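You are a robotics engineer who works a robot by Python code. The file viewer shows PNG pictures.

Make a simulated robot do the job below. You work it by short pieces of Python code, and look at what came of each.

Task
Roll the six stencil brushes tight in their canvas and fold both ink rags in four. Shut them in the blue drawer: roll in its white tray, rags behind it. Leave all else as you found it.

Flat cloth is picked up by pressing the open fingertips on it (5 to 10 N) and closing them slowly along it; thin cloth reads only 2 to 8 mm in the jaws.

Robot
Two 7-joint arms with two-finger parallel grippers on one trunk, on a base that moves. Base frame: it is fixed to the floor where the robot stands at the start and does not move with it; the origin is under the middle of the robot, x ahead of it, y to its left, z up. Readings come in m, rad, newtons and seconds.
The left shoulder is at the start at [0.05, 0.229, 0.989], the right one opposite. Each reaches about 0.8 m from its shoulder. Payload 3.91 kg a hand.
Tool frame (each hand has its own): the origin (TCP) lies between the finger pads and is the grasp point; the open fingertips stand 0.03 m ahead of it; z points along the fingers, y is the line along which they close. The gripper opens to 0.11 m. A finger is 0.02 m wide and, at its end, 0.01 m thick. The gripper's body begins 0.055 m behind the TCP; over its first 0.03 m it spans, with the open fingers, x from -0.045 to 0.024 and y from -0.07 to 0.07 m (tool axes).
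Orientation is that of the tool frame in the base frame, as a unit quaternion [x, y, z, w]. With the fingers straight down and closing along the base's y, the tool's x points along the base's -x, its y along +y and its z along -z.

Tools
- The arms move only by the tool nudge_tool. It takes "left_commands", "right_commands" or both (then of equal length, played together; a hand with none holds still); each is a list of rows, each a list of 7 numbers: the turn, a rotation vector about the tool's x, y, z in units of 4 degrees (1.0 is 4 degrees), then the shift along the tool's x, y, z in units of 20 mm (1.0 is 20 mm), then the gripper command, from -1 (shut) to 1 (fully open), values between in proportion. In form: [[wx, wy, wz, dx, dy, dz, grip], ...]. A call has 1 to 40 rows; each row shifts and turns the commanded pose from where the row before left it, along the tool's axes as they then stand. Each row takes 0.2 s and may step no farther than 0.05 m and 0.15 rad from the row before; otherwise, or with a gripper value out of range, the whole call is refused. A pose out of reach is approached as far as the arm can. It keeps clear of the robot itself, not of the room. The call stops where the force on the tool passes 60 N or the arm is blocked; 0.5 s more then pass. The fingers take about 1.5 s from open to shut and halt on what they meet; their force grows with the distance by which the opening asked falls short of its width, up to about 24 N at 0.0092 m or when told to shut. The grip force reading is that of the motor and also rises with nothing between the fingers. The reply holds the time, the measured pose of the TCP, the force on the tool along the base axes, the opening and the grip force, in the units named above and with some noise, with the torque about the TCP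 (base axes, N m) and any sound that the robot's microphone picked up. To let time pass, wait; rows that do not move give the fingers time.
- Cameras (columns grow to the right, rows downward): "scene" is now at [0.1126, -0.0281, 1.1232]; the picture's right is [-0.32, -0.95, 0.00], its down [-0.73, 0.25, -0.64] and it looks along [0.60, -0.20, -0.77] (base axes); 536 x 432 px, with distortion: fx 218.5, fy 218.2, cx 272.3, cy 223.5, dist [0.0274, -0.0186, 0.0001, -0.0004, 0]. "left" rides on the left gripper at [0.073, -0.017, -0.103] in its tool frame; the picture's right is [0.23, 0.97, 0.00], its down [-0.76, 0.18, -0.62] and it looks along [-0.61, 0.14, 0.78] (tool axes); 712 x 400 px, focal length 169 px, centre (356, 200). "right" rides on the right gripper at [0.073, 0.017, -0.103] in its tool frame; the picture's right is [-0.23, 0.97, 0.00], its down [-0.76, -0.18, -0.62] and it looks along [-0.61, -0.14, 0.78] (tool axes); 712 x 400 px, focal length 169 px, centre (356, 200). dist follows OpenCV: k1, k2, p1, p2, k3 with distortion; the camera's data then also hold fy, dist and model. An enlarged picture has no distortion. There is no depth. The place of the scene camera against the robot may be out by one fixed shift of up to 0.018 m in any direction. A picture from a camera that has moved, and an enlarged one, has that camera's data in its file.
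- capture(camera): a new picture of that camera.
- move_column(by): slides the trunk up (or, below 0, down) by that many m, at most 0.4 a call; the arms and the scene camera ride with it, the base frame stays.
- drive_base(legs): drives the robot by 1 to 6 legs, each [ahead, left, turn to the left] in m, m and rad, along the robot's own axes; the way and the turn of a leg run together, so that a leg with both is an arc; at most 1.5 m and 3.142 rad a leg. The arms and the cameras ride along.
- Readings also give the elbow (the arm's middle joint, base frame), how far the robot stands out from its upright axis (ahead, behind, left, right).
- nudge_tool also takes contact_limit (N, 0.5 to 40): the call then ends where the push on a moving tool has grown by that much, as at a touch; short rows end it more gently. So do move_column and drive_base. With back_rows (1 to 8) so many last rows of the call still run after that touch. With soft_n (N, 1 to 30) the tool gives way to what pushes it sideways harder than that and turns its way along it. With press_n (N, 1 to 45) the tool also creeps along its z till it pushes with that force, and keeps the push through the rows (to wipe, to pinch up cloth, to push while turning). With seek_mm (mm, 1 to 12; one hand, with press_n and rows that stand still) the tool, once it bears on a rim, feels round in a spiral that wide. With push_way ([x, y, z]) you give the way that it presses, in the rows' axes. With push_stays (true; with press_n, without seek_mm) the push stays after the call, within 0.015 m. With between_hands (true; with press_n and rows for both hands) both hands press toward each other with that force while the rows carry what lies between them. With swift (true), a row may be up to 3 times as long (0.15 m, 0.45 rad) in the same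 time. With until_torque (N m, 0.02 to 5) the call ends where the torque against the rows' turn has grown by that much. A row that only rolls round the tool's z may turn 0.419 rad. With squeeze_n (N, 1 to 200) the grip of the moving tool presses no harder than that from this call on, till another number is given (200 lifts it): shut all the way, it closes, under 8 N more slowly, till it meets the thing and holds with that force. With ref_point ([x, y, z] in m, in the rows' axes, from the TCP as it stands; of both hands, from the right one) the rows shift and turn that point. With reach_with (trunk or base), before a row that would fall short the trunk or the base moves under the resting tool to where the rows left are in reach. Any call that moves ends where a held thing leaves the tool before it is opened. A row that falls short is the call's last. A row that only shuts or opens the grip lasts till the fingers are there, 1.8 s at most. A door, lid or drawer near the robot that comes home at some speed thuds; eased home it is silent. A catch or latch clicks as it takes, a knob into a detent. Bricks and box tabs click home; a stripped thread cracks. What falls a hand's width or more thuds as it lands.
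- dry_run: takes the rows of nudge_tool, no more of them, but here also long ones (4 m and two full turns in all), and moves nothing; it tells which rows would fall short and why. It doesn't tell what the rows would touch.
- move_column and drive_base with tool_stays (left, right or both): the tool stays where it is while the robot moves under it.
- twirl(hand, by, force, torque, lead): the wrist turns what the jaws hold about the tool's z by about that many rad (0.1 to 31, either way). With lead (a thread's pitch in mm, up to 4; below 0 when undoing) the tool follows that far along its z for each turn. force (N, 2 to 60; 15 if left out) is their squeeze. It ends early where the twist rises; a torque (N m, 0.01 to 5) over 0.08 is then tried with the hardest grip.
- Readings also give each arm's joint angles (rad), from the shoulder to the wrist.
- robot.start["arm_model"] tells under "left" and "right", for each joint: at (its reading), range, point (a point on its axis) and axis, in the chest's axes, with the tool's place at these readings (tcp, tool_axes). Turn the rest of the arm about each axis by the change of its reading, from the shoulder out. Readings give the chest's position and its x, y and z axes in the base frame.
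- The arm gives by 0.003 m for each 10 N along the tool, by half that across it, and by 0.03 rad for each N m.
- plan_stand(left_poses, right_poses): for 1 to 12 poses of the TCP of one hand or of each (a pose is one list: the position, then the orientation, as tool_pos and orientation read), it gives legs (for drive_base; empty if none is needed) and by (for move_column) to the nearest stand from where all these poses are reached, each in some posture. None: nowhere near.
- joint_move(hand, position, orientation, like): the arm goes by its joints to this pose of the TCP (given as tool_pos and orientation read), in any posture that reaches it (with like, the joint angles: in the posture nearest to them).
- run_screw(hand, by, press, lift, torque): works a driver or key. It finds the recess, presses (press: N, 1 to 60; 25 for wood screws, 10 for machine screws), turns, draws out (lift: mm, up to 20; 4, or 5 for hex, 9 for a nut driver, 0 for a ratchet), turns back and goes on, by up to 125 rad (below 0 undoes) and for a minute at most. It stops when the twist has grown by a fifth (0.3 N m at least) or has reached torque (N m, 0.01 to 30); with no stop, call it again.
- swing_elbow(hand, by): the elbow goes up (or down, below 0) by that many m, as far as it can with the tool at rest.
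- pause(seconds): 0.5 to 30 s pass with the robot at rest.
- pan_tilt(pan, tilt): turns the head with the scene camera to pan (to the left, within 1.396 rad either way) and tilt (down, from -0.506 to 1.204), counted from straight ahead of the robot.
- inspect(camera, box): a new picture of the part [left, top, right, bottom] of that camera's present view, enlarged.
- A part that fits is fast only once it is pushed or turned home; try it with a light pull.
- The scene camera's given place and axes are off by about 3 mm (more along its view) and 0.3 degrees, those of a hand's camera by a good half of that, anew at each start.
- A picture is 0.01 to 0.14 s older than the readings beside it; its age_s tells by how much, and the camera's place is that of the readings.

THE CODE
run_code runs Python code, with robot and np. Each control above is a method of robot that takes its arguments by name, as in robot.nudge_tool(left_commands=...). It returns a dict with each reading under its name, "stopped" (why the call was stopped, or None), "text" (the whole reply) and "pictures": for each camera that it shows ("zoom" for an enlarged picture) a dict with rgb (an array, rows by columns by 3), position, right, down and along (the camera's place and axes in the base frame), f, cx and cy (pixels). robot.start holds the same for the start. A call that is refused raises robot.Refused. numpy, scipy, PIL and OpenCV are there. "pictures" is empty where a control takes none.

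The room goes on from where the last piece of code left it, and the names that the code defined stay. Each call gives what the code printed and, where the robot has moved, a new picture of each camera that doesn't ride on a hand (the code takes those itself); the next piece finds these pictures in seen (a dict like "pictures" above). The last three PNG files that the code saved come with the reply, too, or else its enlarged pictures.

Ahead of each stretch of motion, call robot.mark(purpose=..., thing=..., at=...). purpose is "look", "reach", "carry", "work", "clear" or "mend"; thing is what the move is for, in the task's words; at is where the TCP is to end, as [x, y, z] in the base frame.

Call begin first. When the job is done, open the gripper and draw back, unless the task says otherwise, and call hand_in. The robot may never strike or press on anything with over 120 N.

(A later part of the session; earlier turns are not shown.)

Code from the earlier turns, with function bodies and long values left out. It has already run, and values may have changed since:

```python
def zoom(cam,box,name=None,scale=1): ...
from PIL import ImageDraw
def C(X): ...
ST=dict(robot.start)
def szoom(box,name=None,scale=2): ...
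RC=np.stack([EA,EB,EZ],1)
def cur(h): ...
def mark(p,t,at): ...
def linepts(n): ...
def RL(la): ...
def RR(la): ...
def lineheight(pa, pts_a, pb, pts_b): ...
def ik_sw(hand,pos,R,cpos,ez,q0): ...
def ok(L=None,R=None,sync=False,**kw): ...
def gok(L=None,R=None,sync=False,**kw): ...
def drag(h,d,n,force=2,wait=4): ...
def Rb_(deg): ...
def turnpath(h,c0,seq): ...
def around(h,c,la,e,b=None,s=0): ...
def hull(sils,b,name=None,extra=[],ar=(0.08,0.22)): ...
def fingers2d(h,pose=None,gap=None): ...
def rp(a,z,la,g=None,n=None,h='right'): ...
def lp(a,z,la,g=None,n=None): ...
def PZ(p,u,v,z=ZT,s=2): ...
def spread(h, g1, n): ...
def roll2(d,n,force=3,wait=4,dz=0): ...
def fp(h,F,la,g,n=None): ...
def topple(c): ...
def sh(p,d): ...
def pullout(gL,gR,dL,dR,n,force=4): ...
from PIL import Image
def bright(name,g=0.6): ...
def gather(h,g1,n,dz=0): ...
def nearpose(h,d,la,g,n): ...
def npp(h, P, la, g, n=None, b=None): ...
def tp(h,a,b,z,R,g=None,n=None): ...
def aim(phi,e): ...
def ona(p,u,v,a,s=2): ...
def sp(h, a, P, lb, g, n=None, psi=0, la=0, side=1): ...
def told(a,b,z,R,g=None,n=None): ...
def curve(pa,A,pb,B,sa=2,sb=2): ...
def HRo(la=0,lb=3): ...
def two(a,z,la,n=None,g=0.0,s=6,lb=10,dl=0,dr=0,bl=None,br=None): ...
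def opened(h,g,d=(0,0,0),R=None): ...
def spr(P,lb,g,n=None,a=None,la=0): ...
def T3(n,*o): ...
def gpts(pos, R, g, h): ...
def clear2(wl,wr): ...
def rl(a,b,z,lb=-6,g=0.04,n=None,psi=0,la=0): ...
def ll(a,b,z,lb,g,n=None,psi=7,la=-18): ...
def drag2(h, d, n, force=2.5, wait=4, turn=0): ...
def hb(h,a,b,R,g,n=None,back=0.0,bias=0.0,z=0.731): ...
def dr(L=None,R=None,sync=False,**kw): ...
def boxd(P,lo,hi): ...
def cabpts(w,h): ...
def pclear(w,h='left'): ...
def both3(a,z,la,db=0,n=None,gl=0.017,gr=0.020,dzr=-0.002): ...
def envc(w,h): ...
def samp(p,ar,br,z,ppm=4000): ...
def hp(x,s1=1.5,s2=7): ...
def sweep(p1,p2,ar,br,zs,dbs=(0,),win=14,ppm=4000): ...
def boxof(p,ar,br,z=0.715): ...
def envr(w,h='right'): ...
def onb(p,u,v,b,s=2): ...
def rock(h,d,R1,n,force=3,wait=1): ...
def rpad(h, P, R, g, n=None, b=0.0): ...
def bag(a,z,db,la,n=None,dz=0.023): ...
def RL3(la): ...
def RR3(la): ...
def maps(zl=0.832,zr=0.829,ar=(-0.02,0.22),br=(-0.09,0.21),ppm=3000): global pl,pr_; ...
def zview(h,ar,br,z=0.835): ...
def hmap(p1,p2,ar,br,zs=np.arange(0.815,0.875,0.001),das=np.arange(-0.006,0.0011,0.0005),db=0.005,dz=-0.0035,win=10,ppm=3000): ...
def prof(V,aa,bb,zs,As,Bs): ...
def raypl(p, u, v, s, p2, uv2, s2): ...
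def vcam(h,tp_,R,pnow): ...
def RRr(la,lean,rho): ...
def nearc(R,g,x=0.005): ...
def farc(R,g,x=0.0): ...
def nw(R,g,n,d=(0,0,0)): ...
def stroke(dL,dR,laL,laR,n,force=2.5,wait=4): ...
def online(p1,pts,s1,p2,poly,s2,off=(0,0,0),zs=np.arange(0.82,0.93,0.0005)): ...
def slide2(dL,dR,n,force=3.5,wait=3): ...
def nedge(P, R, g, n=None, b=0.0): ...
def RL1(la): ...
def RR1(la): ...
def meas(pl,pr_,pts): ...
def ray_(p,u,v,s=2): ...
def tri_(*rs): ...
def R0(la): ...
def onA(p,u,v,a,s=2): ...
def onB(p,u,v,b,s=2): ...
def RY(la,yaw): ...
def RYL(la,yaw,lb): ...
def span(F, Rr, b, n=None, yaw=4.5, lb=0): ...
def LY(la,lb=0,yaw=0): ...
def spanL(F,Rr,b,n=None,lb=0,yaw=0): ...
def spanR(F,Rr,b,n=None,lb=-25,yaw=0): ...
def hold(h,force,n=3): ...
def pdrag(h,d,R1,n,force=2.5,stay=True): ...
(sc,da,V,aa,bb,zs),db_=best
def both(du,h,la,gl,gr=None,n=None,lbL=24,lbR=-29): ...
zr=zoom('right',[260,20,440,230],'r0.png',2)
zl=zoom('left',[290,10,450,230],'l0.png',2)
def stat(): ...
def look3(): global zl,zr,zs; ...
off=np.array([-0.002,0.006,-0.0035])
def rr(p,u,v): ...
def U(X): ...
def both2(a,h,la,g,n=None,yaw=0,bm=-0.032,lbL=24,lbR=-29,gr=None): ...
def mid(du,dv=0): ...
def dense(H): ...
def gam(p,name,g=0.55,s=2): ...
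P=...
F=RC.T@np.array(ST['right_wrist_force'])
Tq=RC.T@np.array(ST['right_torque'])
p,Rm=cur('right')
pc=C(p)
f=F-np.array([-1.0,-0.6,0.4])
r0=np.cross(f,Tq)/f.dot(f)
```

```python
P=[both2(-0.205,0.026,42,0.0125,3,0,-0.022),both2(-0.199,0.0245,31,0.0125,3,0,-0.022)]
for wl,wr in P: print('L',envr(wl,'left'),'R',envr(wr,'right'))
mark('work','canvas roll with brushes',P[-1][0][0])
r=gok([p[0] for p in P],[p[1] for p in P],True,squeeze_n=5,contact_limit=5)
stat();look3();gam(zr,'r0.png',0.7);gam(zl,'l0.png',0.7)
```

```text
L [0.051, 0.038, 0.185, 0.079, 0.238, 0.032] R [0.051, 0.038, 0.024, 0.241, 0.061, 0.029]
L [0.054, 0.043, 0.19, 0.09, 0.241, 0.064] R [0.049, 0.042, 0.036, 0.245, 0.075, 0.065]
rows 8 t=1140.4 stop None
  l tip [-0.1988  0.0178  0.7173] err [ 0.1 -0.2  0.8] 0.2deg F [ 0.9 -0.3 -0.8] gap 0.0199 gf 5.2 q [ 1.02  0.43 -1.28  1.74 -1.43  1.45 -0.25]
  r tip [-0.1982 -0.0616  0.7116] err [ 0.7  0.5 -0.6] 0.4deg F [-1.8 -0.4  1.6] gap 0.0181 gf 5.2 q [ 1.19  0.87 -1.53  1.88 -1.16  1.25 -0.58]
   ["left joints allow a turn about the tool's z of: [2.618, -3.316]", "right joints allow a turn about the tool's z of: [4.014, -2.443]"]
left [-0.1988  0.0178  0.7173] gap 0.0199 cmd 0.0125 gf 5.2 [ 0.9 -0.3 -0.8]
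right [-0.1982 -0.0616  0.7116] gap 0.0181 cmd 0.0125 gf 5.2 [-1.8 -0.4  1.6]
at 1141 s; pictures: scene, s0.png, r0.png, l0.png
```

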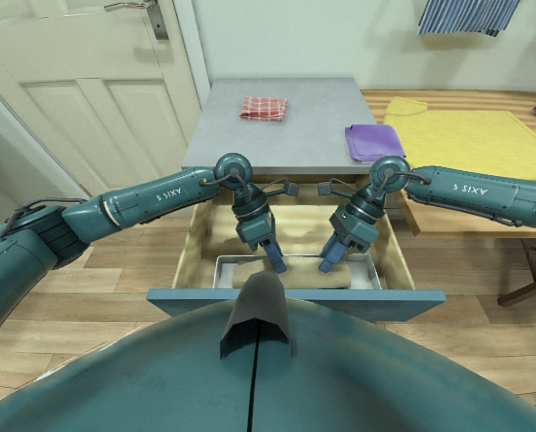

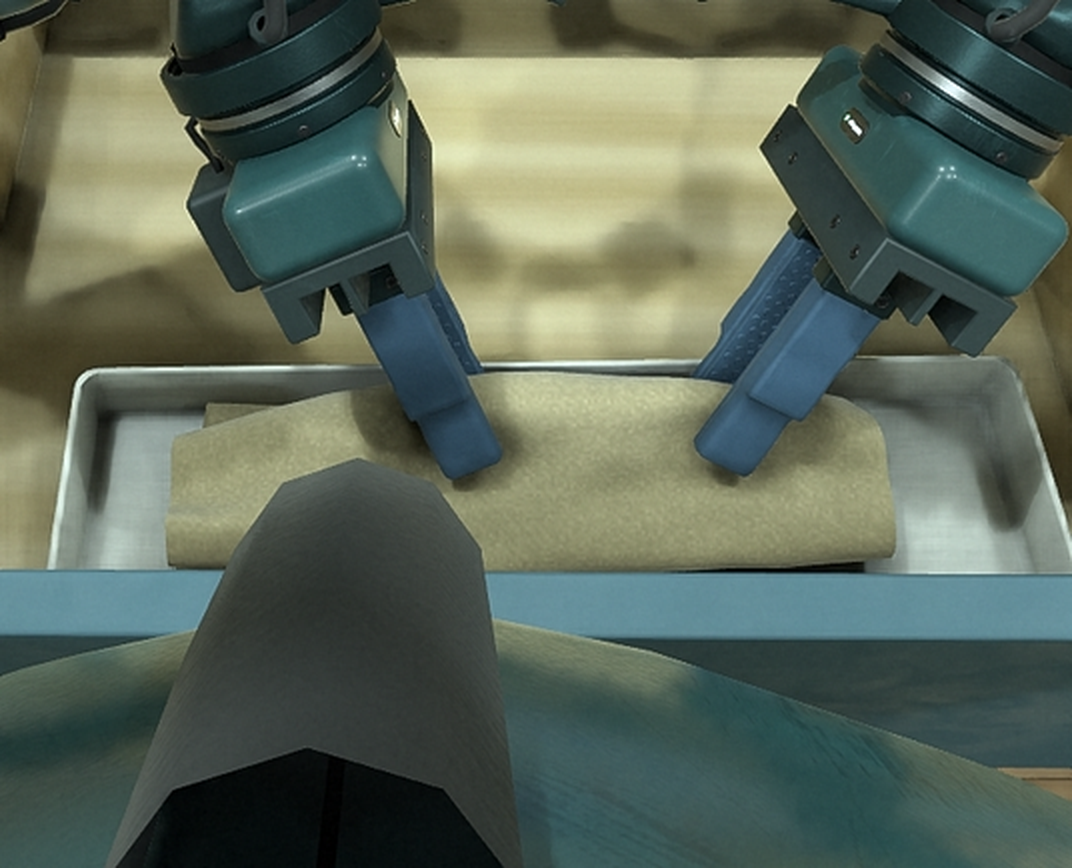

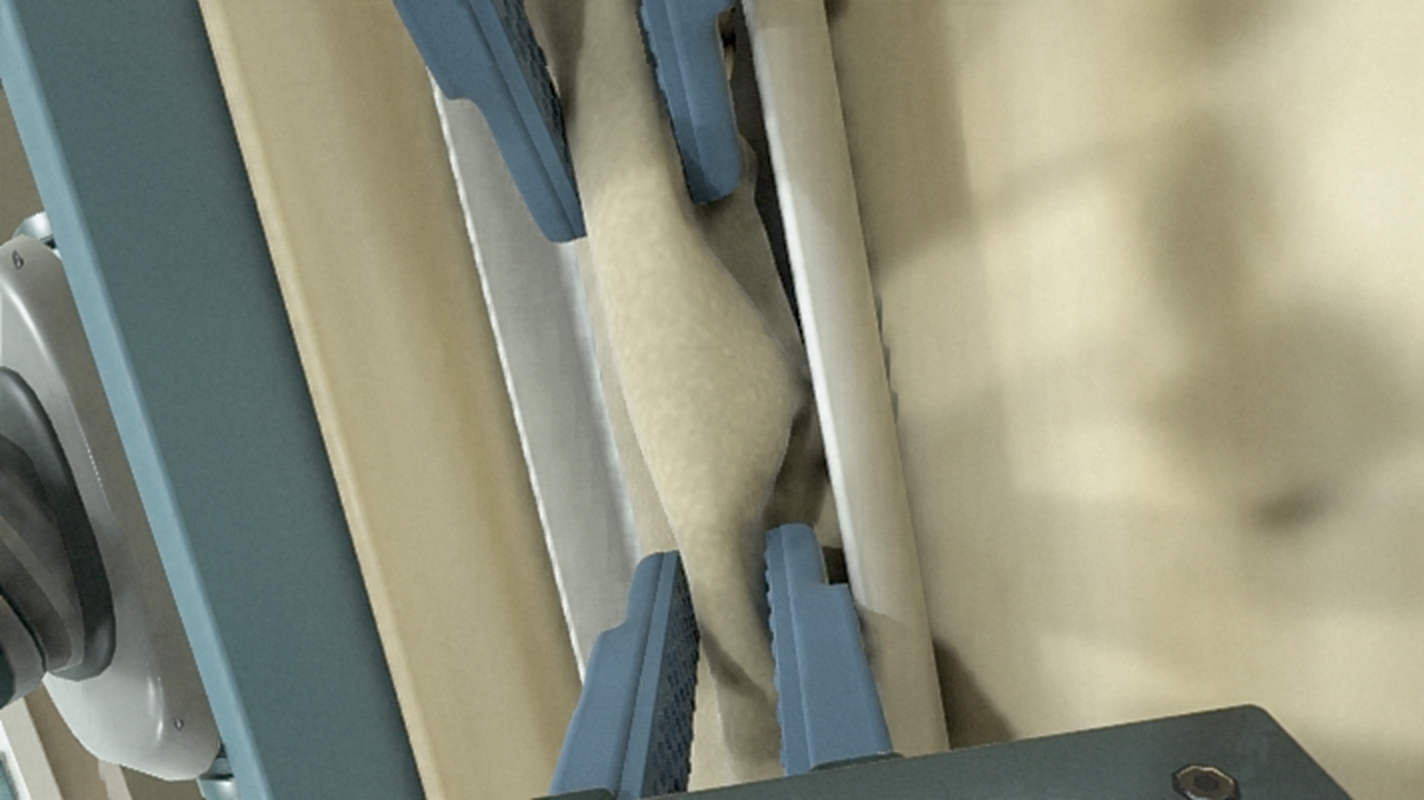

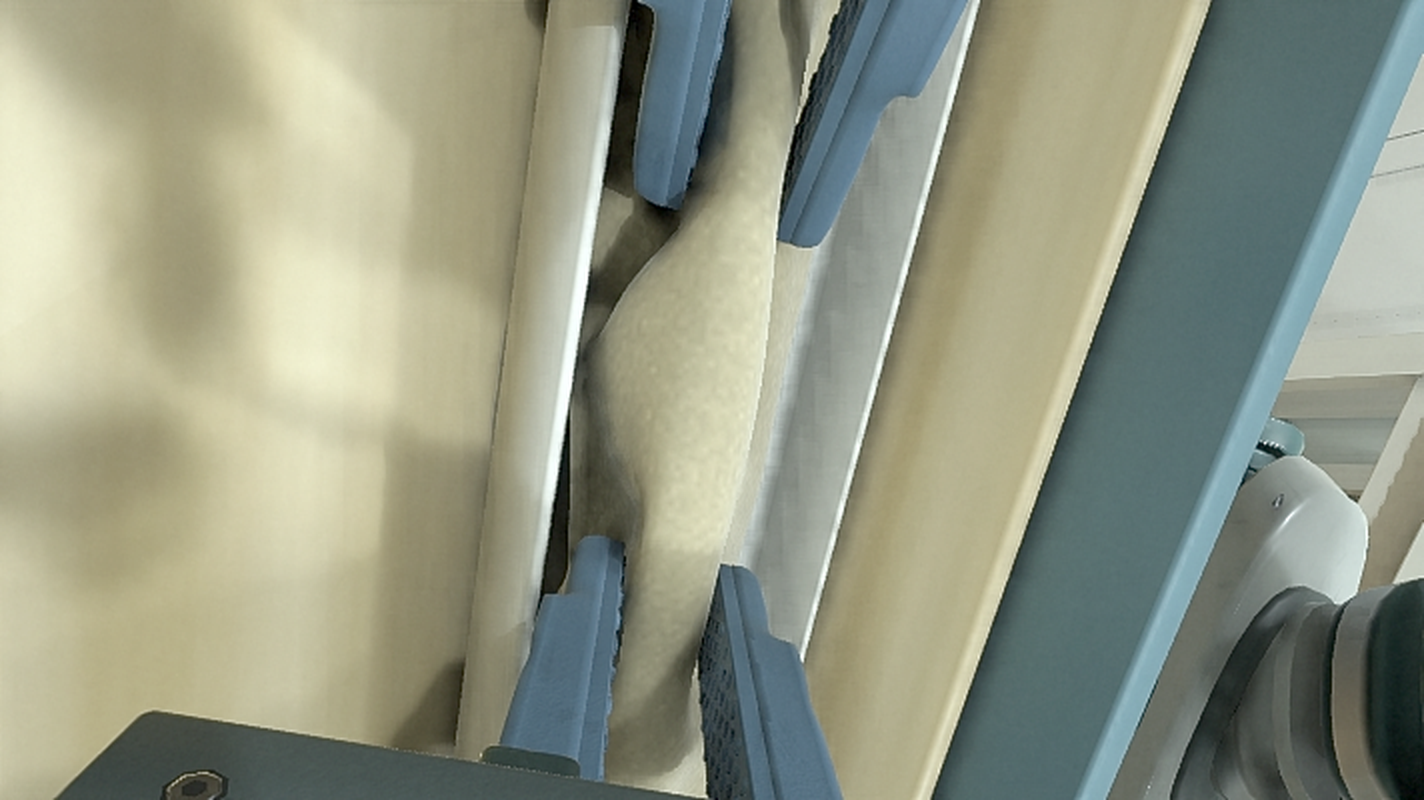

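```python
for u,v in [(200,568),(600,569),(800,562),(890,555)]: print('front',(u,v),[PZ(zs,u,v,z) for z in (0.697,0.705)])
for u,v in [(170,440),(350,392),(600,374),(840,397)]: print('top',(u,v),[PZ(zs,u,v,z) for z in (0.705,0.72,0.735)])
print('tailL',PZ(zs,206,404,0.694))
for u,v in [(565,590),(571,520),(571,420)]: print('L outline',[PZ(zl,u,v,z) for z in (0.688,0.693,0.70)])
for u,v in [(752,150),(757,200),(780,270),(802,340)]: print('R outline',[PZ(zr,u,v,z-0.0035)-off for z in (0.688,0.693,0.70)])
for u,v in [(735,560),(775,400),(808,260)]: print('L front',[PZ(zl,u,v,z) for z in (0.697,0.705,0.712)])
for u,v in [(545,590),(580,300)]: print('L rim',PZ(zl,u,v,0.716))
for u,v in [(805,640),(900,300)]: print('L frim',PZ(zl,u,v,0.716))
```

```text
front (200, 568) [array([-0.2371,  0.1084,  0.697 ]), array([-0.24  ,  0.1071,  0.705 ])]
front (600, 569) [array([-0.2372, -0.0264,  0.697 ]), array([-0.2401, -0.0253,  0.705 ])]
front (800, 562) [array([-0.2346, -0.0942,  0.697 ]), array([-0.2376, -0.0918,  0.705 ])]
front (890, 555) [array([-0.2321, -0.1251,  0.697 ]), array([-0.2352, -0.1222,  0.705 ])]
top (170, 440) [array([-0.1941,  0.1221,  0.705 ]), array([-0.2012,  0.1191,  0.72  ]), array([-0.2083,  0.1162,  0.735 ])]
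top (350, 392) [array([-0.1752,  0.0594,  0.705 ]), array([-0.183 ,  0.0586,  0.72  ]), array([-0.1907,  0.0578,  0.735 ])]
top (600, 374) [array([-0.1678, -0.0311,  0.705 ]), array([-0.1758, -0.0288,  0.72  ]), array([-0.1838, -0.0265,  0.735 ])]
top (840, 397) [array([-0.1769, -0.1165,  0.705 ]), array([-0.1846, -0.1113,  0.72  ]), array([-0.1923, -0.106 ,  0.735 ])]
tailL [-0.1745  0.1126  0.694 ]
L outline [array([-0.1887,  0.0248,  0.688 ]), array([-0.186 ,  0.0241,  0.693 ]), array([-0.1822,  0.0233,  0.7   ])]
L outline [array([-0.1869,  0.0063,  0.688 ]), array([-0.1843,  0.0063,  0.693 ]), array([-0.1806,  0.0063,  0.7   ])]
L outline [array([-0.1822, -0.0175,  0.688 ]), array([-0.1797, -0.0167,  0.693 ]), array([-0.1762, -0.0156,  0.7   ])]
R outline [array([-0.1871,  0.03  ,  0.688 ]), array([-0.1843,  0.0266,  0.693 ]), array([-0.1804,  0.022 ,  0.7   ])]
R outline [array([-0.1881,  0.0196,  0.688 ]), array([-0.1853,  0.0167,  0.693 ]), array([-0.1814,  0.0125,  0.7   ])]
R outline [array([-0.1854,  0.0027,  0.688 ]), array([-0.1826,  0.0003,  0.693 ]), array([-0.1788, -0.003 ,  0.7   ])]
R outline [array([-0.1828, -0.0142,  0.688 ]), array([-0.1802, -0.016 ,  0.693 ]), array([-0.1765, -0.0186,  0.7   ])]
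L front [array([-0.2395,  0.0074,  0.697 ]), array([-0.232 ,  0.0074,  0.705 ]), array([-0.2254,  0.0073,  0.712 ])]
L front [array([-0.2403, -0.039 ,  0.697 ]), array([-0.2327, -0.0364,  0.705 ]), array([-0.2261, -0.0342,  0.712 ])]
L front [array([-0.2402, -0.0752,  0.697 ]), array([-0.2327, -0.0706,  0.705 ]), array([-0.2261, -0.0666,  0.712 ])]
L rim [-0.1687  0.0219  0.716 ]
L rim [-0.166  -0.0345  0.716 ]
L frim [-0.2582  0.0264  0.716 ]
L frim [-0.2593 -0.0695  0.716 ]
at 1141 s; pictures: none, as the robot has not moved
```

```python
z1=zoom('right',[335,30,395,150],None);z2=zoom('left',[325,70,375,190],None)
gam(z1,'r1.png',0.5);gam(z2,'l1.png',0.5)
z3=szoom([225,250,290,295],None);gam(z3,'s1.png',0.8)
```

```text
at 1141 s; pictures: r1.png, l1.png, s1.png
```

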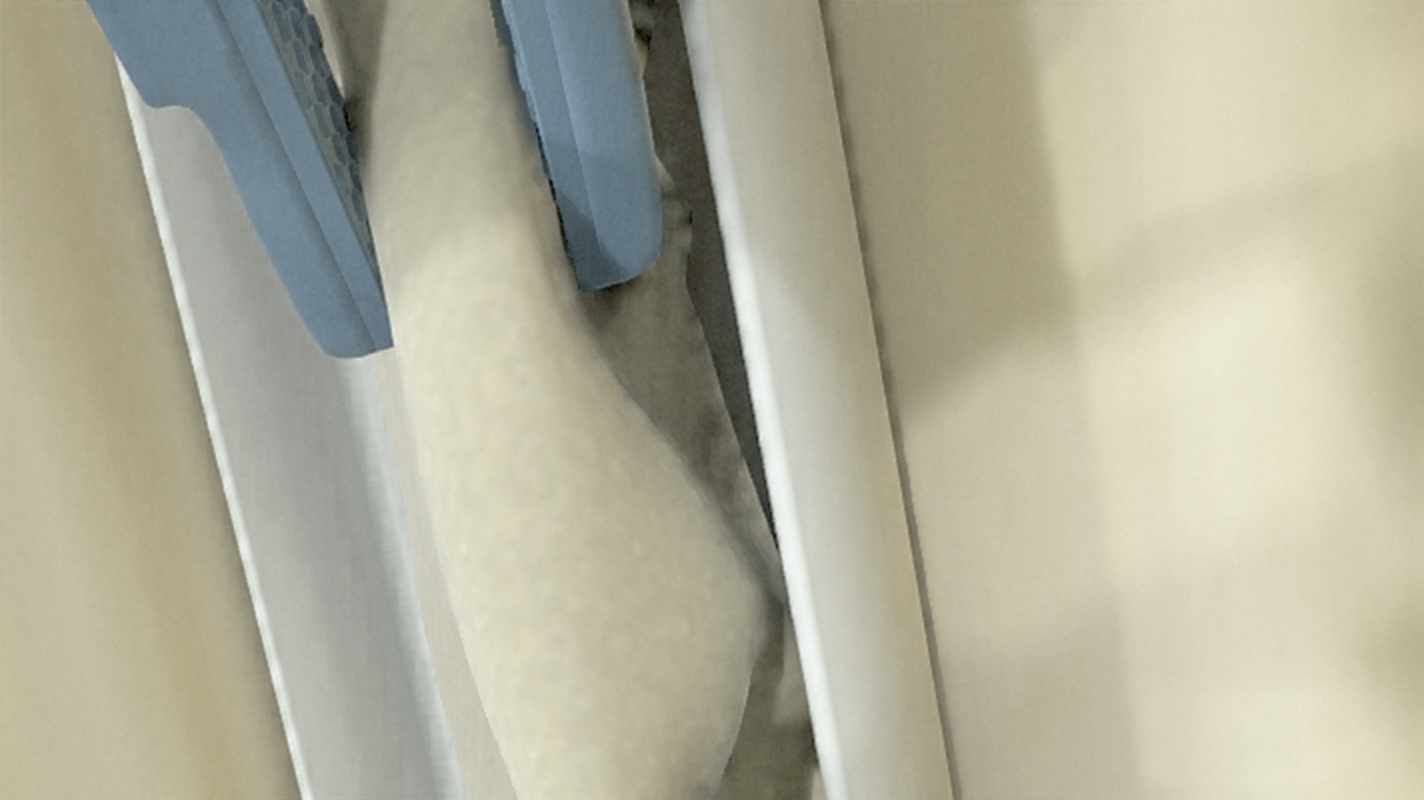

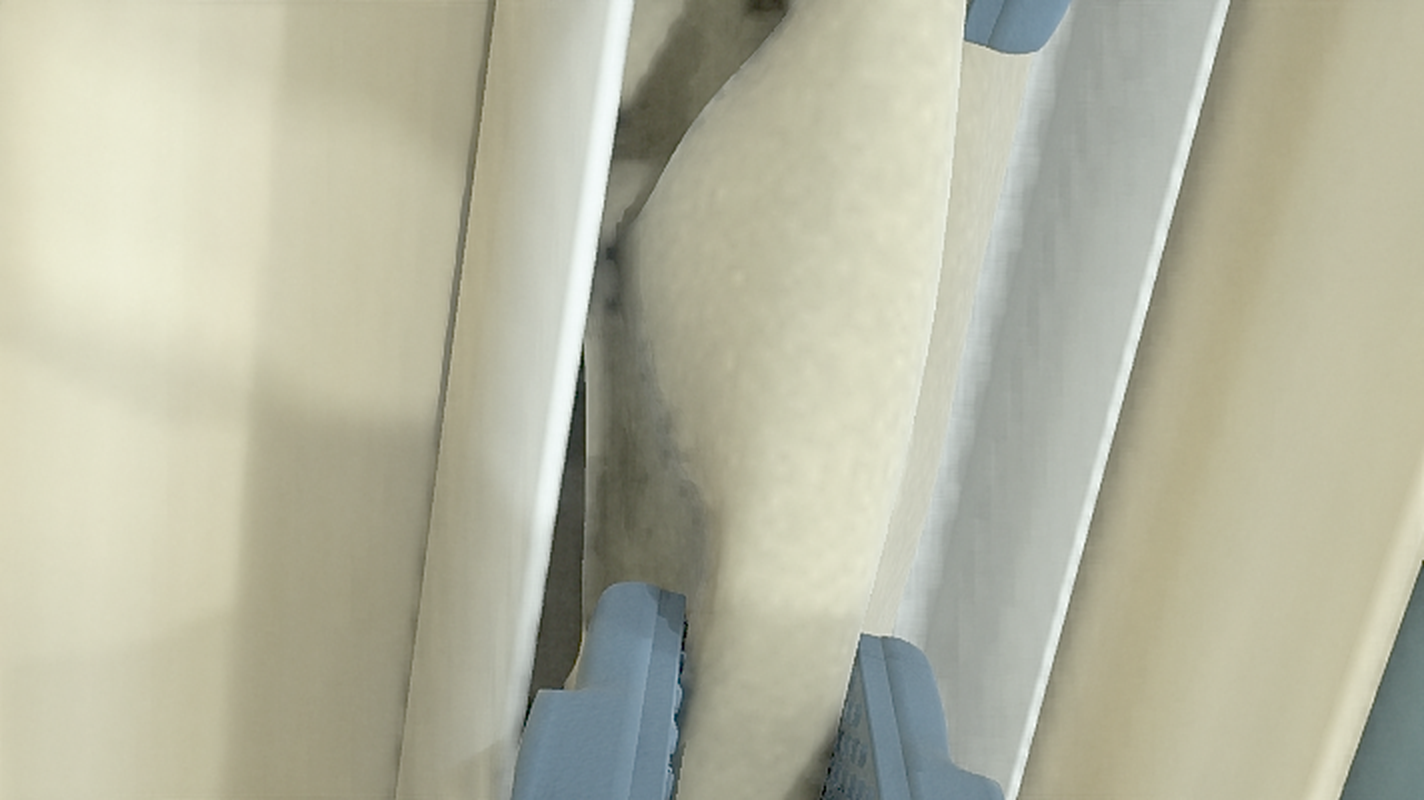

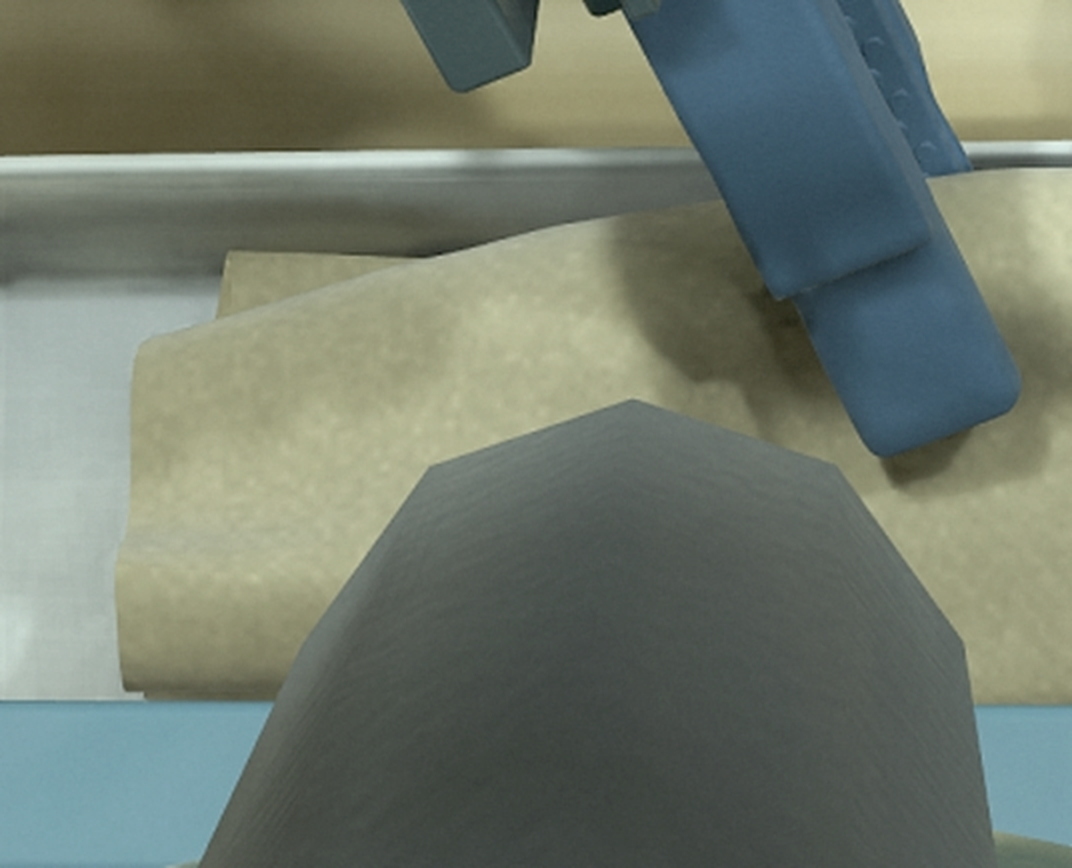

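```python
import time,os,scipy
print(np.__version__, scipy.__version__, os.cpu_count())
try:
    import numba;print('numba',numba.__version__)
except Exception as e: print('no numba')
t=time.time();A=np.random.rand(60,60)
for i in range(2000): B=np.sqrt(A*A+1)
print((time.time()-t)/2000*1e6,'us')
```

```text
2.3.5 1.16.1 2
no numba
8.625388145446777 us
at 1141 s; pictures: none, as the robot has not moved
```

```python
import scipy.linalg as sla, copy
from scipy.spatial import ConvexHull
class M2:
    L=0.25;N=56;t=0.0018;r=0.00625
    def __init__(s,BW=1.5e-5,ky=100,mcc=0.4,mf=0.4,mcb=0.5,mbb=0.4,mp=1.0,mb=0.010,mc=0.022):
        s.BW,s.ky,s.mb,s.mc=BW,ky,mb,mc;s.l0=s.L/s.N;n=s.N+1;s.n=n;s.nd=2*(n+6)+6
        s.nk=6+4*4   # tray 6 pts, 4 fingers x 4 pts
        s.P=np.zeros((n+6+s.nk,2));s.th=np.zeros(6);s.v=np.zeros(s.nd);k=n+6
        pr=[s.t/2]*n+[s.r]*6+[0.001]*6+[0.0015]*16;pm=[0]*n+[1]*6+[2]*6+[3]*16
        S=[(i,i+1) for i in range(s.N)]+[(n+i,n+i) for i in range(6)]+[(k,k+1),(k+2,k+3),(k+4,k+5)]
        for f in range(4):
            b=k+6+4*f;S+=[(b,b+1),(b+1,b+2),(b+2,b+3)]
        s.S=np.array(S);s.pr=np.array(pr);s.pm=np.array(pm)
        I,J=np.meshgrid(np.arange(len(pr)),np.arange(len(S)),indexing='ij');a=s.S[J,0];mi=s.pm[I];mj=s.pm[a]
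        okk=((mi==0)&(mj==0)&((I<a-1)|(I>a+2)))|((mi==1)&(mj==0))|((mi==1)&(mj==1)&(I<a))|((mi<2)&(mj>=2))|((mi>=2)&(mj==0))
        s.I=I[okk];s.A=s.S[J[okk],0];s.B=s.S[J[okk],1];s.R=s.pr[s.I]+s.pr[s.A]
        MU=np.array([[mcc,mcb,mf,mp],[mcb,mbb,mf,mp],[mf,mf,0,0],[mp,mp,0,0]]);s.mu=MU[s.pm[s.I],s.pm[s.A]]
        s.m=np.r_[np.full(2*n,mc/n),np.full(12,mb),np.full(6,0.5*mb*s.r**2)]
        s.K=np.zeros((s.nk,2));s.tray(-0.170);s.fing=[(0.3+0.1*i,0.3,0,1) for i in range(4)];s.setk();s.P[k:]=s.K;s.F=np.zeros((5,2))
    def tray(s,xr,w=0.089,h=0.024):
        s.K[:6]=[[-0.6,-0.001],[0.3,-0.001],[xr+0.001,-0.001],[xr+0.001,h-0.001],[xr-w-0.001,-0.001],[xr-w-0.001,h-0.001]]
    def setk(s):
        for f,(x,y,la,sg) in enumerate(s.fing):   # pad tip edge, tilt, side (+1 body behind the pad)
            la=np.radians(la);u=np.array([np.sin(la),np.cos(la)]);w=np.array([np.cos(la),-np.sin(la)])*sg;p=np.array([x,y])-0.003*u
            s.K[6+4*f:10+4*f]=[p+0.0015*w+0.07*u,p+0.0015*w+0.0015*u,p+0.0085*w+0.0015*u,p+0.0135*w+0.07*u]
    def ang(s,P):
        e=P[1:s.n]-P[:s.n-1];return np.arctan2(e[:-1,0]*e[1:,1]-e[:-1,1]*e[1:,0],(e[:-1]*e[1:]).sum(1)),e
    def narrow(s,P,I,A,B):
        a=P[A];d=P[B]-a;w=P[I]-a;u=np.clip((w*d).sum(1)/((d*d).sum(1)+1e-18),0,1);w=w-u[:,None]*d
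        return u,w,np.sqrt((w*w).sum(1))+1e-12
    def step(s,dt=0.01,its=9):
        n=s.n;k=n+6;nd=s.nd;P0=s.P.copy();th0=s.th.copy();s.setk()
        q0=np.r_[P0[:k].ravel(),th0];g=np.zeros(nd);g[1:2*k:2]=-9.81
        qt=q0+dt*s.v*0.9+dt*dt*g
        dq=dt*s.v;mx=abs(dq[:2*k]).max();q=q0+dq*min(1,0.0006/(mx+1e-12));P=P0.copy();P[k:]=s.K
        far=abs(s.K-P0[k:]).max(1)>0.01;P0[k:][far]=s.K[far]
        u,w,D=s.narrow(P0,s.I,s.A,s.B);c=D-s.R<0.004;I,A,B,R,mu=s.I[c],s.A[c],s.B[c],s.R[c],s.mu[c]
        ks,kc=5e4,1.5e4;kb=s.BW/s.l0;ar=np.arange(s.N);ab=np.arange(s.N-1);NP=len(P);eps=4e-6
        for it in range(its):
            P[:k]=q[:2*k].reshape(-1,2);th=q[2*k:];an,e=s.ang(P);l=np.sqrt((e*e).sum(1));eh=e/l[:,None];en=np.c_[-eh[:,1],eh[:,0]]
            u,w,D=s.narrow(P,I,A,B);c=D<R+3e-5;i,a,b,uu=I[c],A[c],B[c],u[c];nn=w[c]/D[c,None];pen=R[c]-D[c];m=len(i);am=np.arange(m)
            Wt=np.zeros((m,NP));Wt[am,i]=1;Wt[am,a]-=1-uu;Wt[am,b]-=uu;tt=np.c_[-nn[:,1],nn[:,0]]
            Jr=np.zeros((m,6));x=s.pm[i]==1;Jr[am[x],i[x]-n]-=s.r;x=s.pm[a]==1;Jr[am[x],a[x]-n]-=s.r
            sl=((Wt@(P-P0))*tt).sum(1)+Jr@(th-th0);Nf=kc*np.maximum(pen,0)
            if it==0: Nf=np.minimum(Nf,3.0)
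            kf=mu[c]*Nf/np.sqrt(sl*sl+eps*eps)
            J=np.zeros((2*s.N+s.N-1+2*m,nd));V=J[:,:2*k].reshape(len(J),k,2) if False else None
            JJ=np.zeros((len(J),k,2));JJ[ar,ar]=-eh;JJ[ar,ar+1]=eh;o=s.N;JJ[o+ar,ar]=-en;JJ[o+ar,ar+1]=en;o=2*s.N;gn=en/l[:,None]
            JJ[o+ab,ab]=gn[:-1];JJ[o+ab,ab+1]=-gn[:-1]-gn[1:];JJ[o+ab,ab+2]=gn[1:];o+=s.N-1
            JJ[o:o+m]=Wt[:,:k,None]*nn[:,None];JJ[o+m:]=Wt[:,:k,None]*tt[:,None];J[:,:2*k]=JJ.reshape(len(J),-1);J[o+m:,2*k:]=Jr
            T=ks*(l-s.l0);f=np.r_[T,np.zeros(s.N),kb*(an-s.a0),-Nf,kf*sl];kk=np.r_[np.full(s.N,ks),np.maximum(T,0)/l,np.full(s.N-1,kb),np.where(pen>0,kc,0.15*kc),kf]
            G=s.m/dt**2*(q-qt)+J.T@f;Js=J*np.sqrt(kk)[:,None];H=Js.T@Js;H[np.diag_indices(nd)]+=s.m/dt**2
            d=-sla.cho_solve(sla.cho_factor(H,check_finite=False),G,check_finite=False);mx=abs(d[:2*k]).max();q=q+d*min(1,0.0004/(mx+1e-15))
            if mx<1.5e-6 and it>1: break
        P[:k]=q[:2*k].reshape(-1,2);s.th=q[2*k:].copy();s.v=(q-q0)/dt;s.P=P
        Fp=Wt[:,k:].T@(Nf[:,None]*nn-(kf*sl)[:,None]*tt);s.F=np.array([Fp[6+4*f:10+4*f].sum(0) for f in range(4)]+[Fp[:6].sum(0)])
        an,_=s.ang(P);y=s.ky*s.l0;s.a0=np.clip(s.a0,an-y,an+y)
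    def build(s,discs,cap,h0,a0f=0.0):
        n=s.n;s.P[n:n+6]=discs;cs=list(discs)+[cap];pts=[]
        def loop(off):
            a=np.linspace(0,2*np.pi,120,endpoint=False);X=np.vstack([np.array(c)+(s.r+off-(0.0015 if j==6 else 0))*np.c_[np.cos(a),np.sin(a)] for j,c in enumerate(cs)])
            H=X[ConvexHull(X).vertices][::-1];H=np.vstack([H,H[:1]]);d=np.r_[0,np.cumsum(np.hypot(*np.diff(H,axis=0).T))];tt=np.linspace(0,d[-1],800,endpoint=False)
            X=np.c_[np.interp(tt,d,H[:,0]),np.interp(tt,d,H[:,1])];return np.roll(X,-np.argmin(np.hypot(*(X-h0).T)),0)
        A,B=loop(s.t*0.55),loop(s.t*1.6);w=np.clip((np.arange(800)-690)/80,0,1)[:,None];X=np.vstack([A*(1-w)+B*w,B])
        d=np.r_[0,np.cumsum(np.hypot(*np.diff(X,axis=0).T))];tt=np.arange(n)*s.l0
        s.P[:n]=np.c_[np.interp(tt,d,X[:,0]),np.interp(tt,d,X[:,1])];an,_=s.ang(s.P);y=s.ky*s.l0;s.a0=np.clip(a0f*an,an-y,an+y);s.girth0=d[-1]-d[800]
    def meas(s):
        X=s.P[:s.n];c=s.P[s.n:s.n+6].mean(0);a=np.unwrap(np.arctan2(*(X-c).T[::-1]));h=ConvexHull(X)
        return dict(w=round(float(np.ptp(X[:,0])+s.t),4),h=round(float(X[:,1].max()+s.t/2),4),per=round(h.area+np.pi*s.t,3),turns=round(float(abs(a[-1]-a[0])/6.283),2))
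    def draw(s,x0=-0.275,x1=-0.145,y1=0.065,ppm=2100,txt=''):
        im=Image.new('RGB',(int((x1-x0)*ppm),int((y1+0.005)*ppm)),'white');d=ImageDraw.Draw(im);f=lambda p:((p[0]-x0)*ppm,(y1-p[1])*ppm)
        for (a,b) in s.S[s.N+6:]: d.line([f(s.P[a]),f(s.P[b])],fill=(150,150,150) if s.pm[a]==2 else (60,110,200),width=int(2*s.pr[a]*ppm))
        for p in s.P[s.n:s.n+6]:
            x,y=f(p);r=s.r*ppm;d.ellipse([x-r,y-r,x+r,y+r],fill=(210,190,150),outline='black')
        for i in range(s.N): d.line([f(s.P[i]),f(s.P[i+1])],fill=(int(255*i/s.N),int(160*(1-i/s.N)),0),width=3)
        d.text((3,2),txt,fill='black');d.rectangle([0,0,im.width-1,im.height-1],outline=(200,200,200));return im
def sheet(ims,name,nc=5):
    w,h=ims[0].size;S=Image.new('RGB',(w*nc,h*((len(ims)+nc-1)//nc)),'white')
    for i,im in enumerate(ims): S.paste(im,((i%nc)*w,(i//nc)*h))
    S.save(name)
def setg(s,k,x,y,la,g):
    w=np.array([np.cos(np.radians(la)),-np.sin(np.radians(la))])*g/2
    s.fing[2*k]=(x-w[0],y-w[1],la,-1);s.fing[2*k+1]=(x+w[0],y+w[1],la,1);s.G[k]=[x,y,la,g]
def mv(s,to,k=0,sq=None,v=0.03,T=None,to2=None):
    """move gripper k to (x,y,la,gap); sq: squeeze limit"""
    a=np.array(s.G[k],float);b=np.array(to,float);n=int(max(np.hypot(*(b-a)[:2]),abs(b[2]-a[2])*0.0005,0 if sq else abs(b[3]-a[3])*0.6)/v/0.01)+1
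    if to2 is not None:
        a2=np.array(s.G[1-k],float);b2=np.array(to2,float);n=max(n,int(max(np.hypot(*(b2-a2)[:2]),abs(b2[2]-a2[2])*0.0005)/v/0.01)+1)
    if T: n=max(n,int(T/0.01))
    g=a[3]
    for i in range(1,n+1):
        p=a+(b-a)*i/n
        if sq:
            w=np.array([np.cos(np.radians(p[2])),-np.sin(np.radians(p[2]))]);F=(s.F[2*k+1]-s.F[2*k])@w/2
            g=max(b[3],g+np.clip((F-sq)*4e-5,-1.5e-4,2e-4));p[3]=g
        setg(s,k,*p)
        if to2 is not None: setg(s,1-k,*(a2+(b2-a2)*i/n))
        s.step()
def init(**kw):
    cr=kw.pop('crest',0.0158);s=M2(**kw);d=0.0126;y=0.0102
    discs=np.array([[-0.2235,y],[-0.2235+d,y],[-0.2235+2*d,y],[-0.2235+d/2,y+0.0109],[-0.2235+1.5*d,y+0.0109],[-0.2235+2*d+0.0015,y+0.0226]])
    u=np.array([np.sin(np.radians(31)),np.cos(np.radians(31))]);tp_=discs[5]-0.006*u
    s.build(discs,tp_+cr*u,np.array([-0.218,0.030]));s.G=[None,None];setg(s,0,tp_[0],tp_[1]+0.001,31,0.023);setg(s,1,0.3,0.3,0,0.001);s.setk();s.P[s.n+6:]=s.K
    mv(s,(tp_[0],tp_[1],31,0.01),sq=4,T=0.5);return s
t=time.time();s=init();print(time.time()-t,s.girth0,s.G,s.meas(),s.F.round(2));ims=[s.draw(txt='init')]
x,y,la,g=s.G[0]
mv(s,(x-0.004,y+0.003,la,0.03));ims.append(s.draw(txt='open'));mv(s,(x+0.02,y+0.045,la,0.03));mv(s,s.G[0],T=1);ims.append(s.draw(txt=str(s.meas())))
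print(time.time()-t);sheet(ims,'m.png',3)
```

```text
0.24523544311523438 0.15546063452618408 [[np.float64(-0.19989022844946033), np.float64(0.02765699619578732), np.float64(31.0), np.float64(0.017829612921115276)], [0.3, 0.3, 0, 0.001]] {'w': 0.0486, 'h': 0.0501, 'per': 0.157, 'turns': 1.63} [[-2.73  0.91]
 [ 2.93 -1.13]
 [ 0.    0.  ]
 [ 0.    0.  ]
 [-0.18 -0.62]]
1.1196293830871582
at 1141 s; pictures: m.png
```

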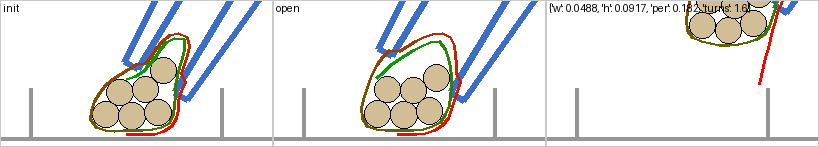

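```python
def init(**kw):
    cr=kw.pop('crest',0.0158);h0=kw.pop('h0',(-0.233,0.008));a0f=kw.pop('a0f',0.0);s=M2(**kw);d=0.0126;y=0.0102
    discs=np.array([[-0.2235,y],[-0.2235+d,y],[-0.2235+2*d,y],[-0.2235+d/2,y+0.0109],[-0.2235+1.5*d,y+0.0109],[-0.2235+2*d+0.0015,y+0.0226]])
    u=np.array([np.sin(np.radians(31)),np.cos(np.radians(31))]);tp_=discs[5]-0.005*u
    s.build(discs,tp_+cr*u,np.array(h0),a0f);s.G=[None,None];setg(s,0,tp_[0],tp_[1]+0.002,31,0.023);setg(s,1,0.3,0.3,0,0.001);s.setk();s.P[s.n+6:]=s.K
    mv(s,(tp_[0],tp_[1],31,0.01),sq=4,T=0.5);return s
s=init();ims=[s.draw(ppm=2600,txt='init '+str(s.meas()))];print(s.G[0],s.F.round(2))
x,y,la,g=s.G[0]
for to in [(x-0.004,y+0.003,la,0.03),(x-0.008,y+0.005,la,0.04),(x-0.003,y+0.015,la,0.04),(x+0.002,y+0.025,la,0.04),(x+0.012,y+0.045,la,0.04)]:
    mv(s,to);ims.append(s.draw(ppm=2600,txt=str(s.F[[0,1,4]].round(2).tolist())))
for i in range(2): mv(s,s.G[0],T=1);ims.append(s.draw(ppm=2600,txt=str(s.meas())))
sheet(ims,'m.png',4)
```

```text
[np.float64(-0.19937519037455026), np.float64(0.028514163496489435), np.float64(31.0), np.float64(0.01784673917235828)] [[-1.85  1.11]
 [ 1.11  0.06]
 [ 0.    0.  ]
 [ 0.    0.  ]
 [-0.24 -0.7 ]]
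at 1141 s; pictures: m.png
```

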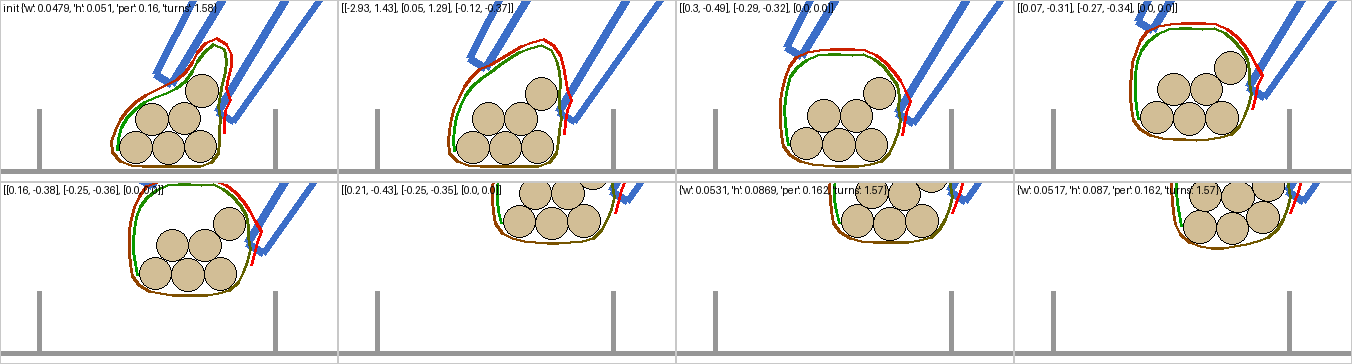

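```python
def init(**kw):
    cr=kw.pop('crest',0.0158);h0=kw.pop('h0',(-0.233,0.012));a0f=kw.pop('a0f',0.0);s=M2(**kw);d=0.0126;y=0.0102
    discs=np.array([[-0.2235,y],[-0.2235+d,y],[-0.2235+2*d,y],[-0.2235+d/2,y+0.0109],[-0.2235+1.5*d,y+0.0109],[-0.2235+2*d+0.0015,y+0.0226]])
    u=np.array([np.sin(np.radians(31)),np.cos(np.radians(31))]);tp_=discs[5]-0.003*u
    s.build(discs,tp_+cr*u,np.array(h0),a0f);s.G=[None,None];setg(s,0,tp_[0]+0.002,tp_[1]+0.001,31,0.030);setg(s,1,0.3,0.3,0,0.001);s.setk();s.P[s.n+6:]=s.K
    m0=s.m.copy()
    for i in range(70):   # close with the brushes held in place
        setg(s,0,tp_[0]+0.002*(1-i/69),tp_[1]+0.001*(1-i/69),31,0.030-0.0102*i/69);s.step();s.P[s.n:s.n+6]=discs;s.v[2*s.n:]=0
    mv(s,(tp_[0],tp_[1],31,0.01),sq=5,T=0.4);return s
def release(s,k=0):
    x,y,la,g=s.G[k];mv(s,(x,y,la,g+0.012),k);mv(s,(x+0.04*np.sin(np.radians(la)),y+0.05,la,g+0.012),k,v=0.05);setg(s,k,0.3+0.1*k,0.3,0,0.001);mv(s,s.G[k],k,T=1.2)
ims=[];t=time.time()
for kw in [dict(BW=b,ky=ky,mcc=mc,mf=0.4,mcb=mb,mbb=mb) for b,ky,mc,mb in [(1e-5,100,0.4,0.3),(3e-6,100,0.4,0.3),(1e-6,100,0.4,0.3),(3e-6,1000,0.2,0.2),(3e-6,40,0.2,0.15),(1e-6,100,0.2,0.15)]]:
    s=init(**kw);ims.append(s.draw(ppm=2400,txt=str(list(kw.values()))));release(s);ims.append(s.draw(ppm=2400,txt=str(s.meas())))
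print(time.time()-t);sheet(ims,'m.png',4)
```

```text
7.537967205047607
at 1141 s; pictures: m.png
```

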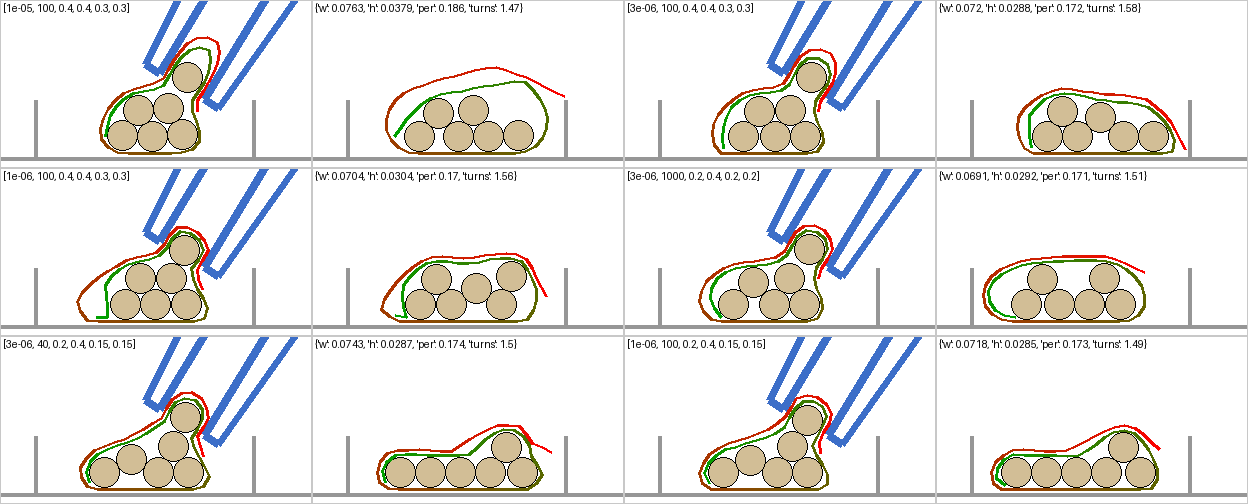

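```python
def init(**kw):
    cr=kw.pop('crest',0.0158);h0=kw.pop('h0',(-0.222,0.028));a0f=kw.pop('a0f',0.0);s=M2(**kw);d=0.0126;y=0.0102
    discs=np.array([[-0.2235,y],[-0.2235+d,y],[-0.2235+2*d,y],[-0.2235+d/2,y+0.0109],[-0.2235+1.5*d,y+0.0109],[-0.2235+2*d+0.0015,y+0.0226]])+[0,0.02]
    u=np.array([np.sin(np.radians(31)),np.cos(np.radians(31))]);tp_=discs[5]-0.003*u
    s.build(discs,tp_+cr*u,np.array(h0)+[0,0.02],a0f);s.G=[None,None];setg(s,0,tp_[0]+0.002,tp_[1]+0.001,31,0.030);setg(s,1,0.3,0.3,0,0.001);s.setk();s.P[s.n+6:]=s.K
    m0=s.m.copy();s.m[:2*s.n]*=1e-2
    for i in range(70):
        setg(s,0,tp_[0]+0.002*(1-i/69),tp_[1]+0.001*(1-i/69),31,0.030-0.0108*i/69);s.step();s.P[s.n:s.n+6]=discs;s.v[2*s.n:]=0
    s.m=m0
    mv(s,(tp_[0],tp_[1],31,0.01),sq=6,T=0.5);mv(s,(-0.212,0.045,40,0.01),sq=6,T=0.5);s.hang=s.draw(ppm=2400,txt='hang')
    mv(s,(-0.212,0.030,40,0.01),sq=6);mv(s,(-0.199,0.0265,31,0.01),sq=6);return s
SETS=[dict(BW=8e-6,ky=60,mcc=0.4,mf=0.4,mcb=0.4,mbb=0.3),dict(BW=3e-6,ky=100,mcc=0.3,mf=0.35,mcb=0.3,mbb=0.2),dict(BW=5e-6,ky=300,mcc=0.7,mf=0.5,mcb=0.6,mbb=0.4),dict(BW=3e-6,ky=60,mcc=0.8,mf=0.8,mcb=0.8,mbb=0.4)]
S0=[];ims=[];t=time.time()
for kw in SETS:
    s=init(**kw);S0.append(copy.deepcopy(s));ims+=[s.hang,s.draw(ppm=2400,txt=str(list(kw.values()))+' g%.4f'%s.G[0][3])];release(s);ims.append(s.draw(ppm=2400,txt=str(s.meas())))
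print(time.time()-t);sheet(ims,'m.png',3)
```

```text
7.710501670837402
at 1141 s; pictures: m.png
```

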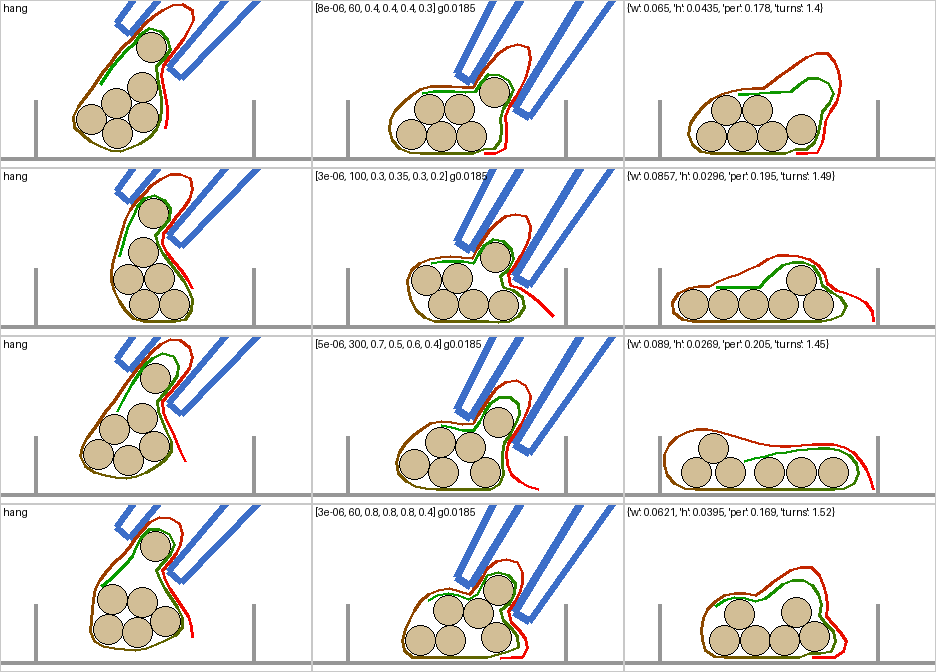

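```python
def Fy(s,k): return s.F[2*k,1]+s.F[2*k+1,1]
def pstep(s,mo,T):
    """mo: {k:(dx,dla,P,ymin)} force-held fingers; linear over T"""
    n=max(1,int(T/0.01))
    for i in range(n):
        for k,(dx,dla,Pf,ymin) in mo.items():
            x,y,la,g=s.G[k];y=max(ymin,y+np.clip((Fy(s,k)-Pf)*6e-5,-2e-4,3e-4));setg(s,k,x+dx/n,y,la+dla/n,g)
        s.step()
def put(s,k,x,la,Pf,ymin=0.02,other=None,g=0.0005):
    setg(s,k,x,max(0.045,s.P[:s.n,1].max()+0.012),la,g);s.setk();s.P[s.n+6:]=s.K
    mo={k:(0,0,Pf,ymin)}
    if other: mo.update(other)
    for i in range(25):
        pstep(s,mo,0.1)
        if Fy(s,k)>0.8*Pf or s.G[k][1]<=ymin: break
def off_(s,k,dx=0,wait=0.0):
    x,y,la,g=s.G[k];mv(s,(x+dx,y+0.025,la,g),k,v=0.04);setg(s,k,0.3+0.1*k,0.3,0,0.001)
    if wait: mv(s,s.G[k],k,T=wait)
def rel(s,k=0):
    x,y,la,g=s.G[k];mv(s,(x,y,la,g+0.012),k);mv(s,(x+0.04*np.sin(np.radians(la)),y+0.04,la,g+0.012),k,v=0.05);setg(s,k,0.3+0.1*k,0.3,0,0.001)
def snap(s,txt=''):
    m=s.meas();return s.draw(ppm=1900,txt=txt+' w%.3f p%.3f t%.2f'%(m['w'],m['per'],m['turns']))
def machine(s,sg,x0,x1,nst,Pf=1.5,la=15,ymin=0.024):
    ims=[];k=1;put(s,1,x0 if sg<0 else -0.218,la,Pf,ymin);rel(s,0);ims.append(snap(s,'pressed'))
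    for i in range(nst):
        pstep(s,{k:(x1-s.G[k][0],0,Pf,ymin)},abs(x1-s.G[k][0])/0.03);ims.append(snap(s,'st%d'%i))
        if i<nst-1:
            put(s,1-k,x0,la,Pf,ymin,{k:(0,0,Pf,ymin)});off_(s,k);k=1-k
    off_(s,k,wait=1.0);ims.append(snap(s,'end'));return ims
ims=[];t=time.time()
for s0 in S0:
    s=copy.deepcopy(s0);ims+=machine(s,+1,-0.215,-0.178,3,la=0)
print(time.time()-t);sheet(ims,'m.png',5)
```

```text
18.525266647338867
at 1141 s; pictures: m.png
```

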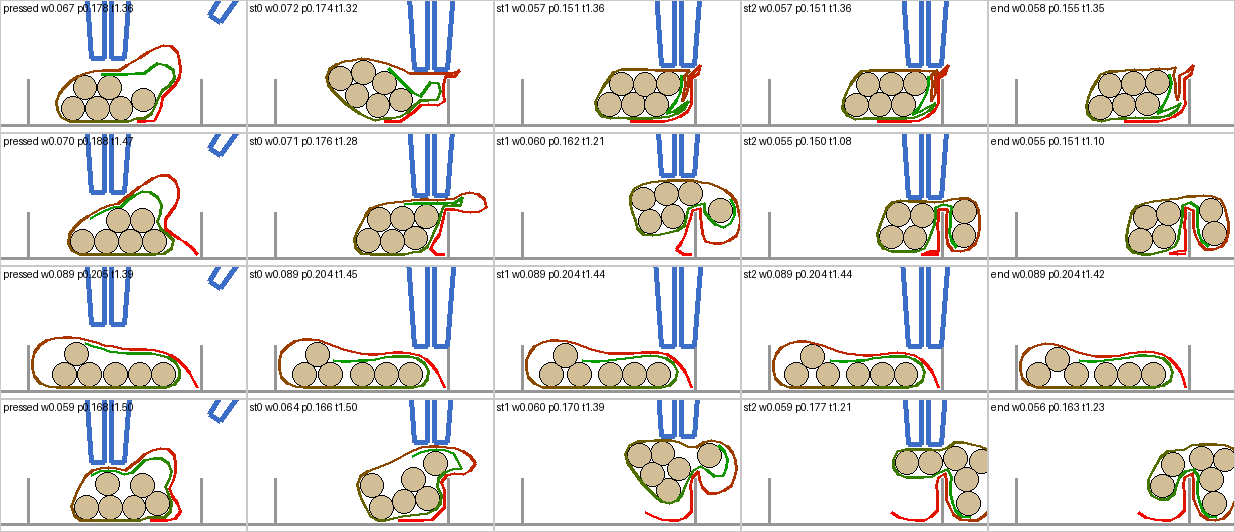

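```python
ims=[];t=time.time()
for s0 in S0:
    s=copy.deepcopy(s0);ims+=machine(s,-1,-0.208,-0.250,4,la=10)
print(time.time()-t);sheet(ims,'m2.png',6)
```

```text
24.05649161338806
at 1141 s; pictures: m2.png
```

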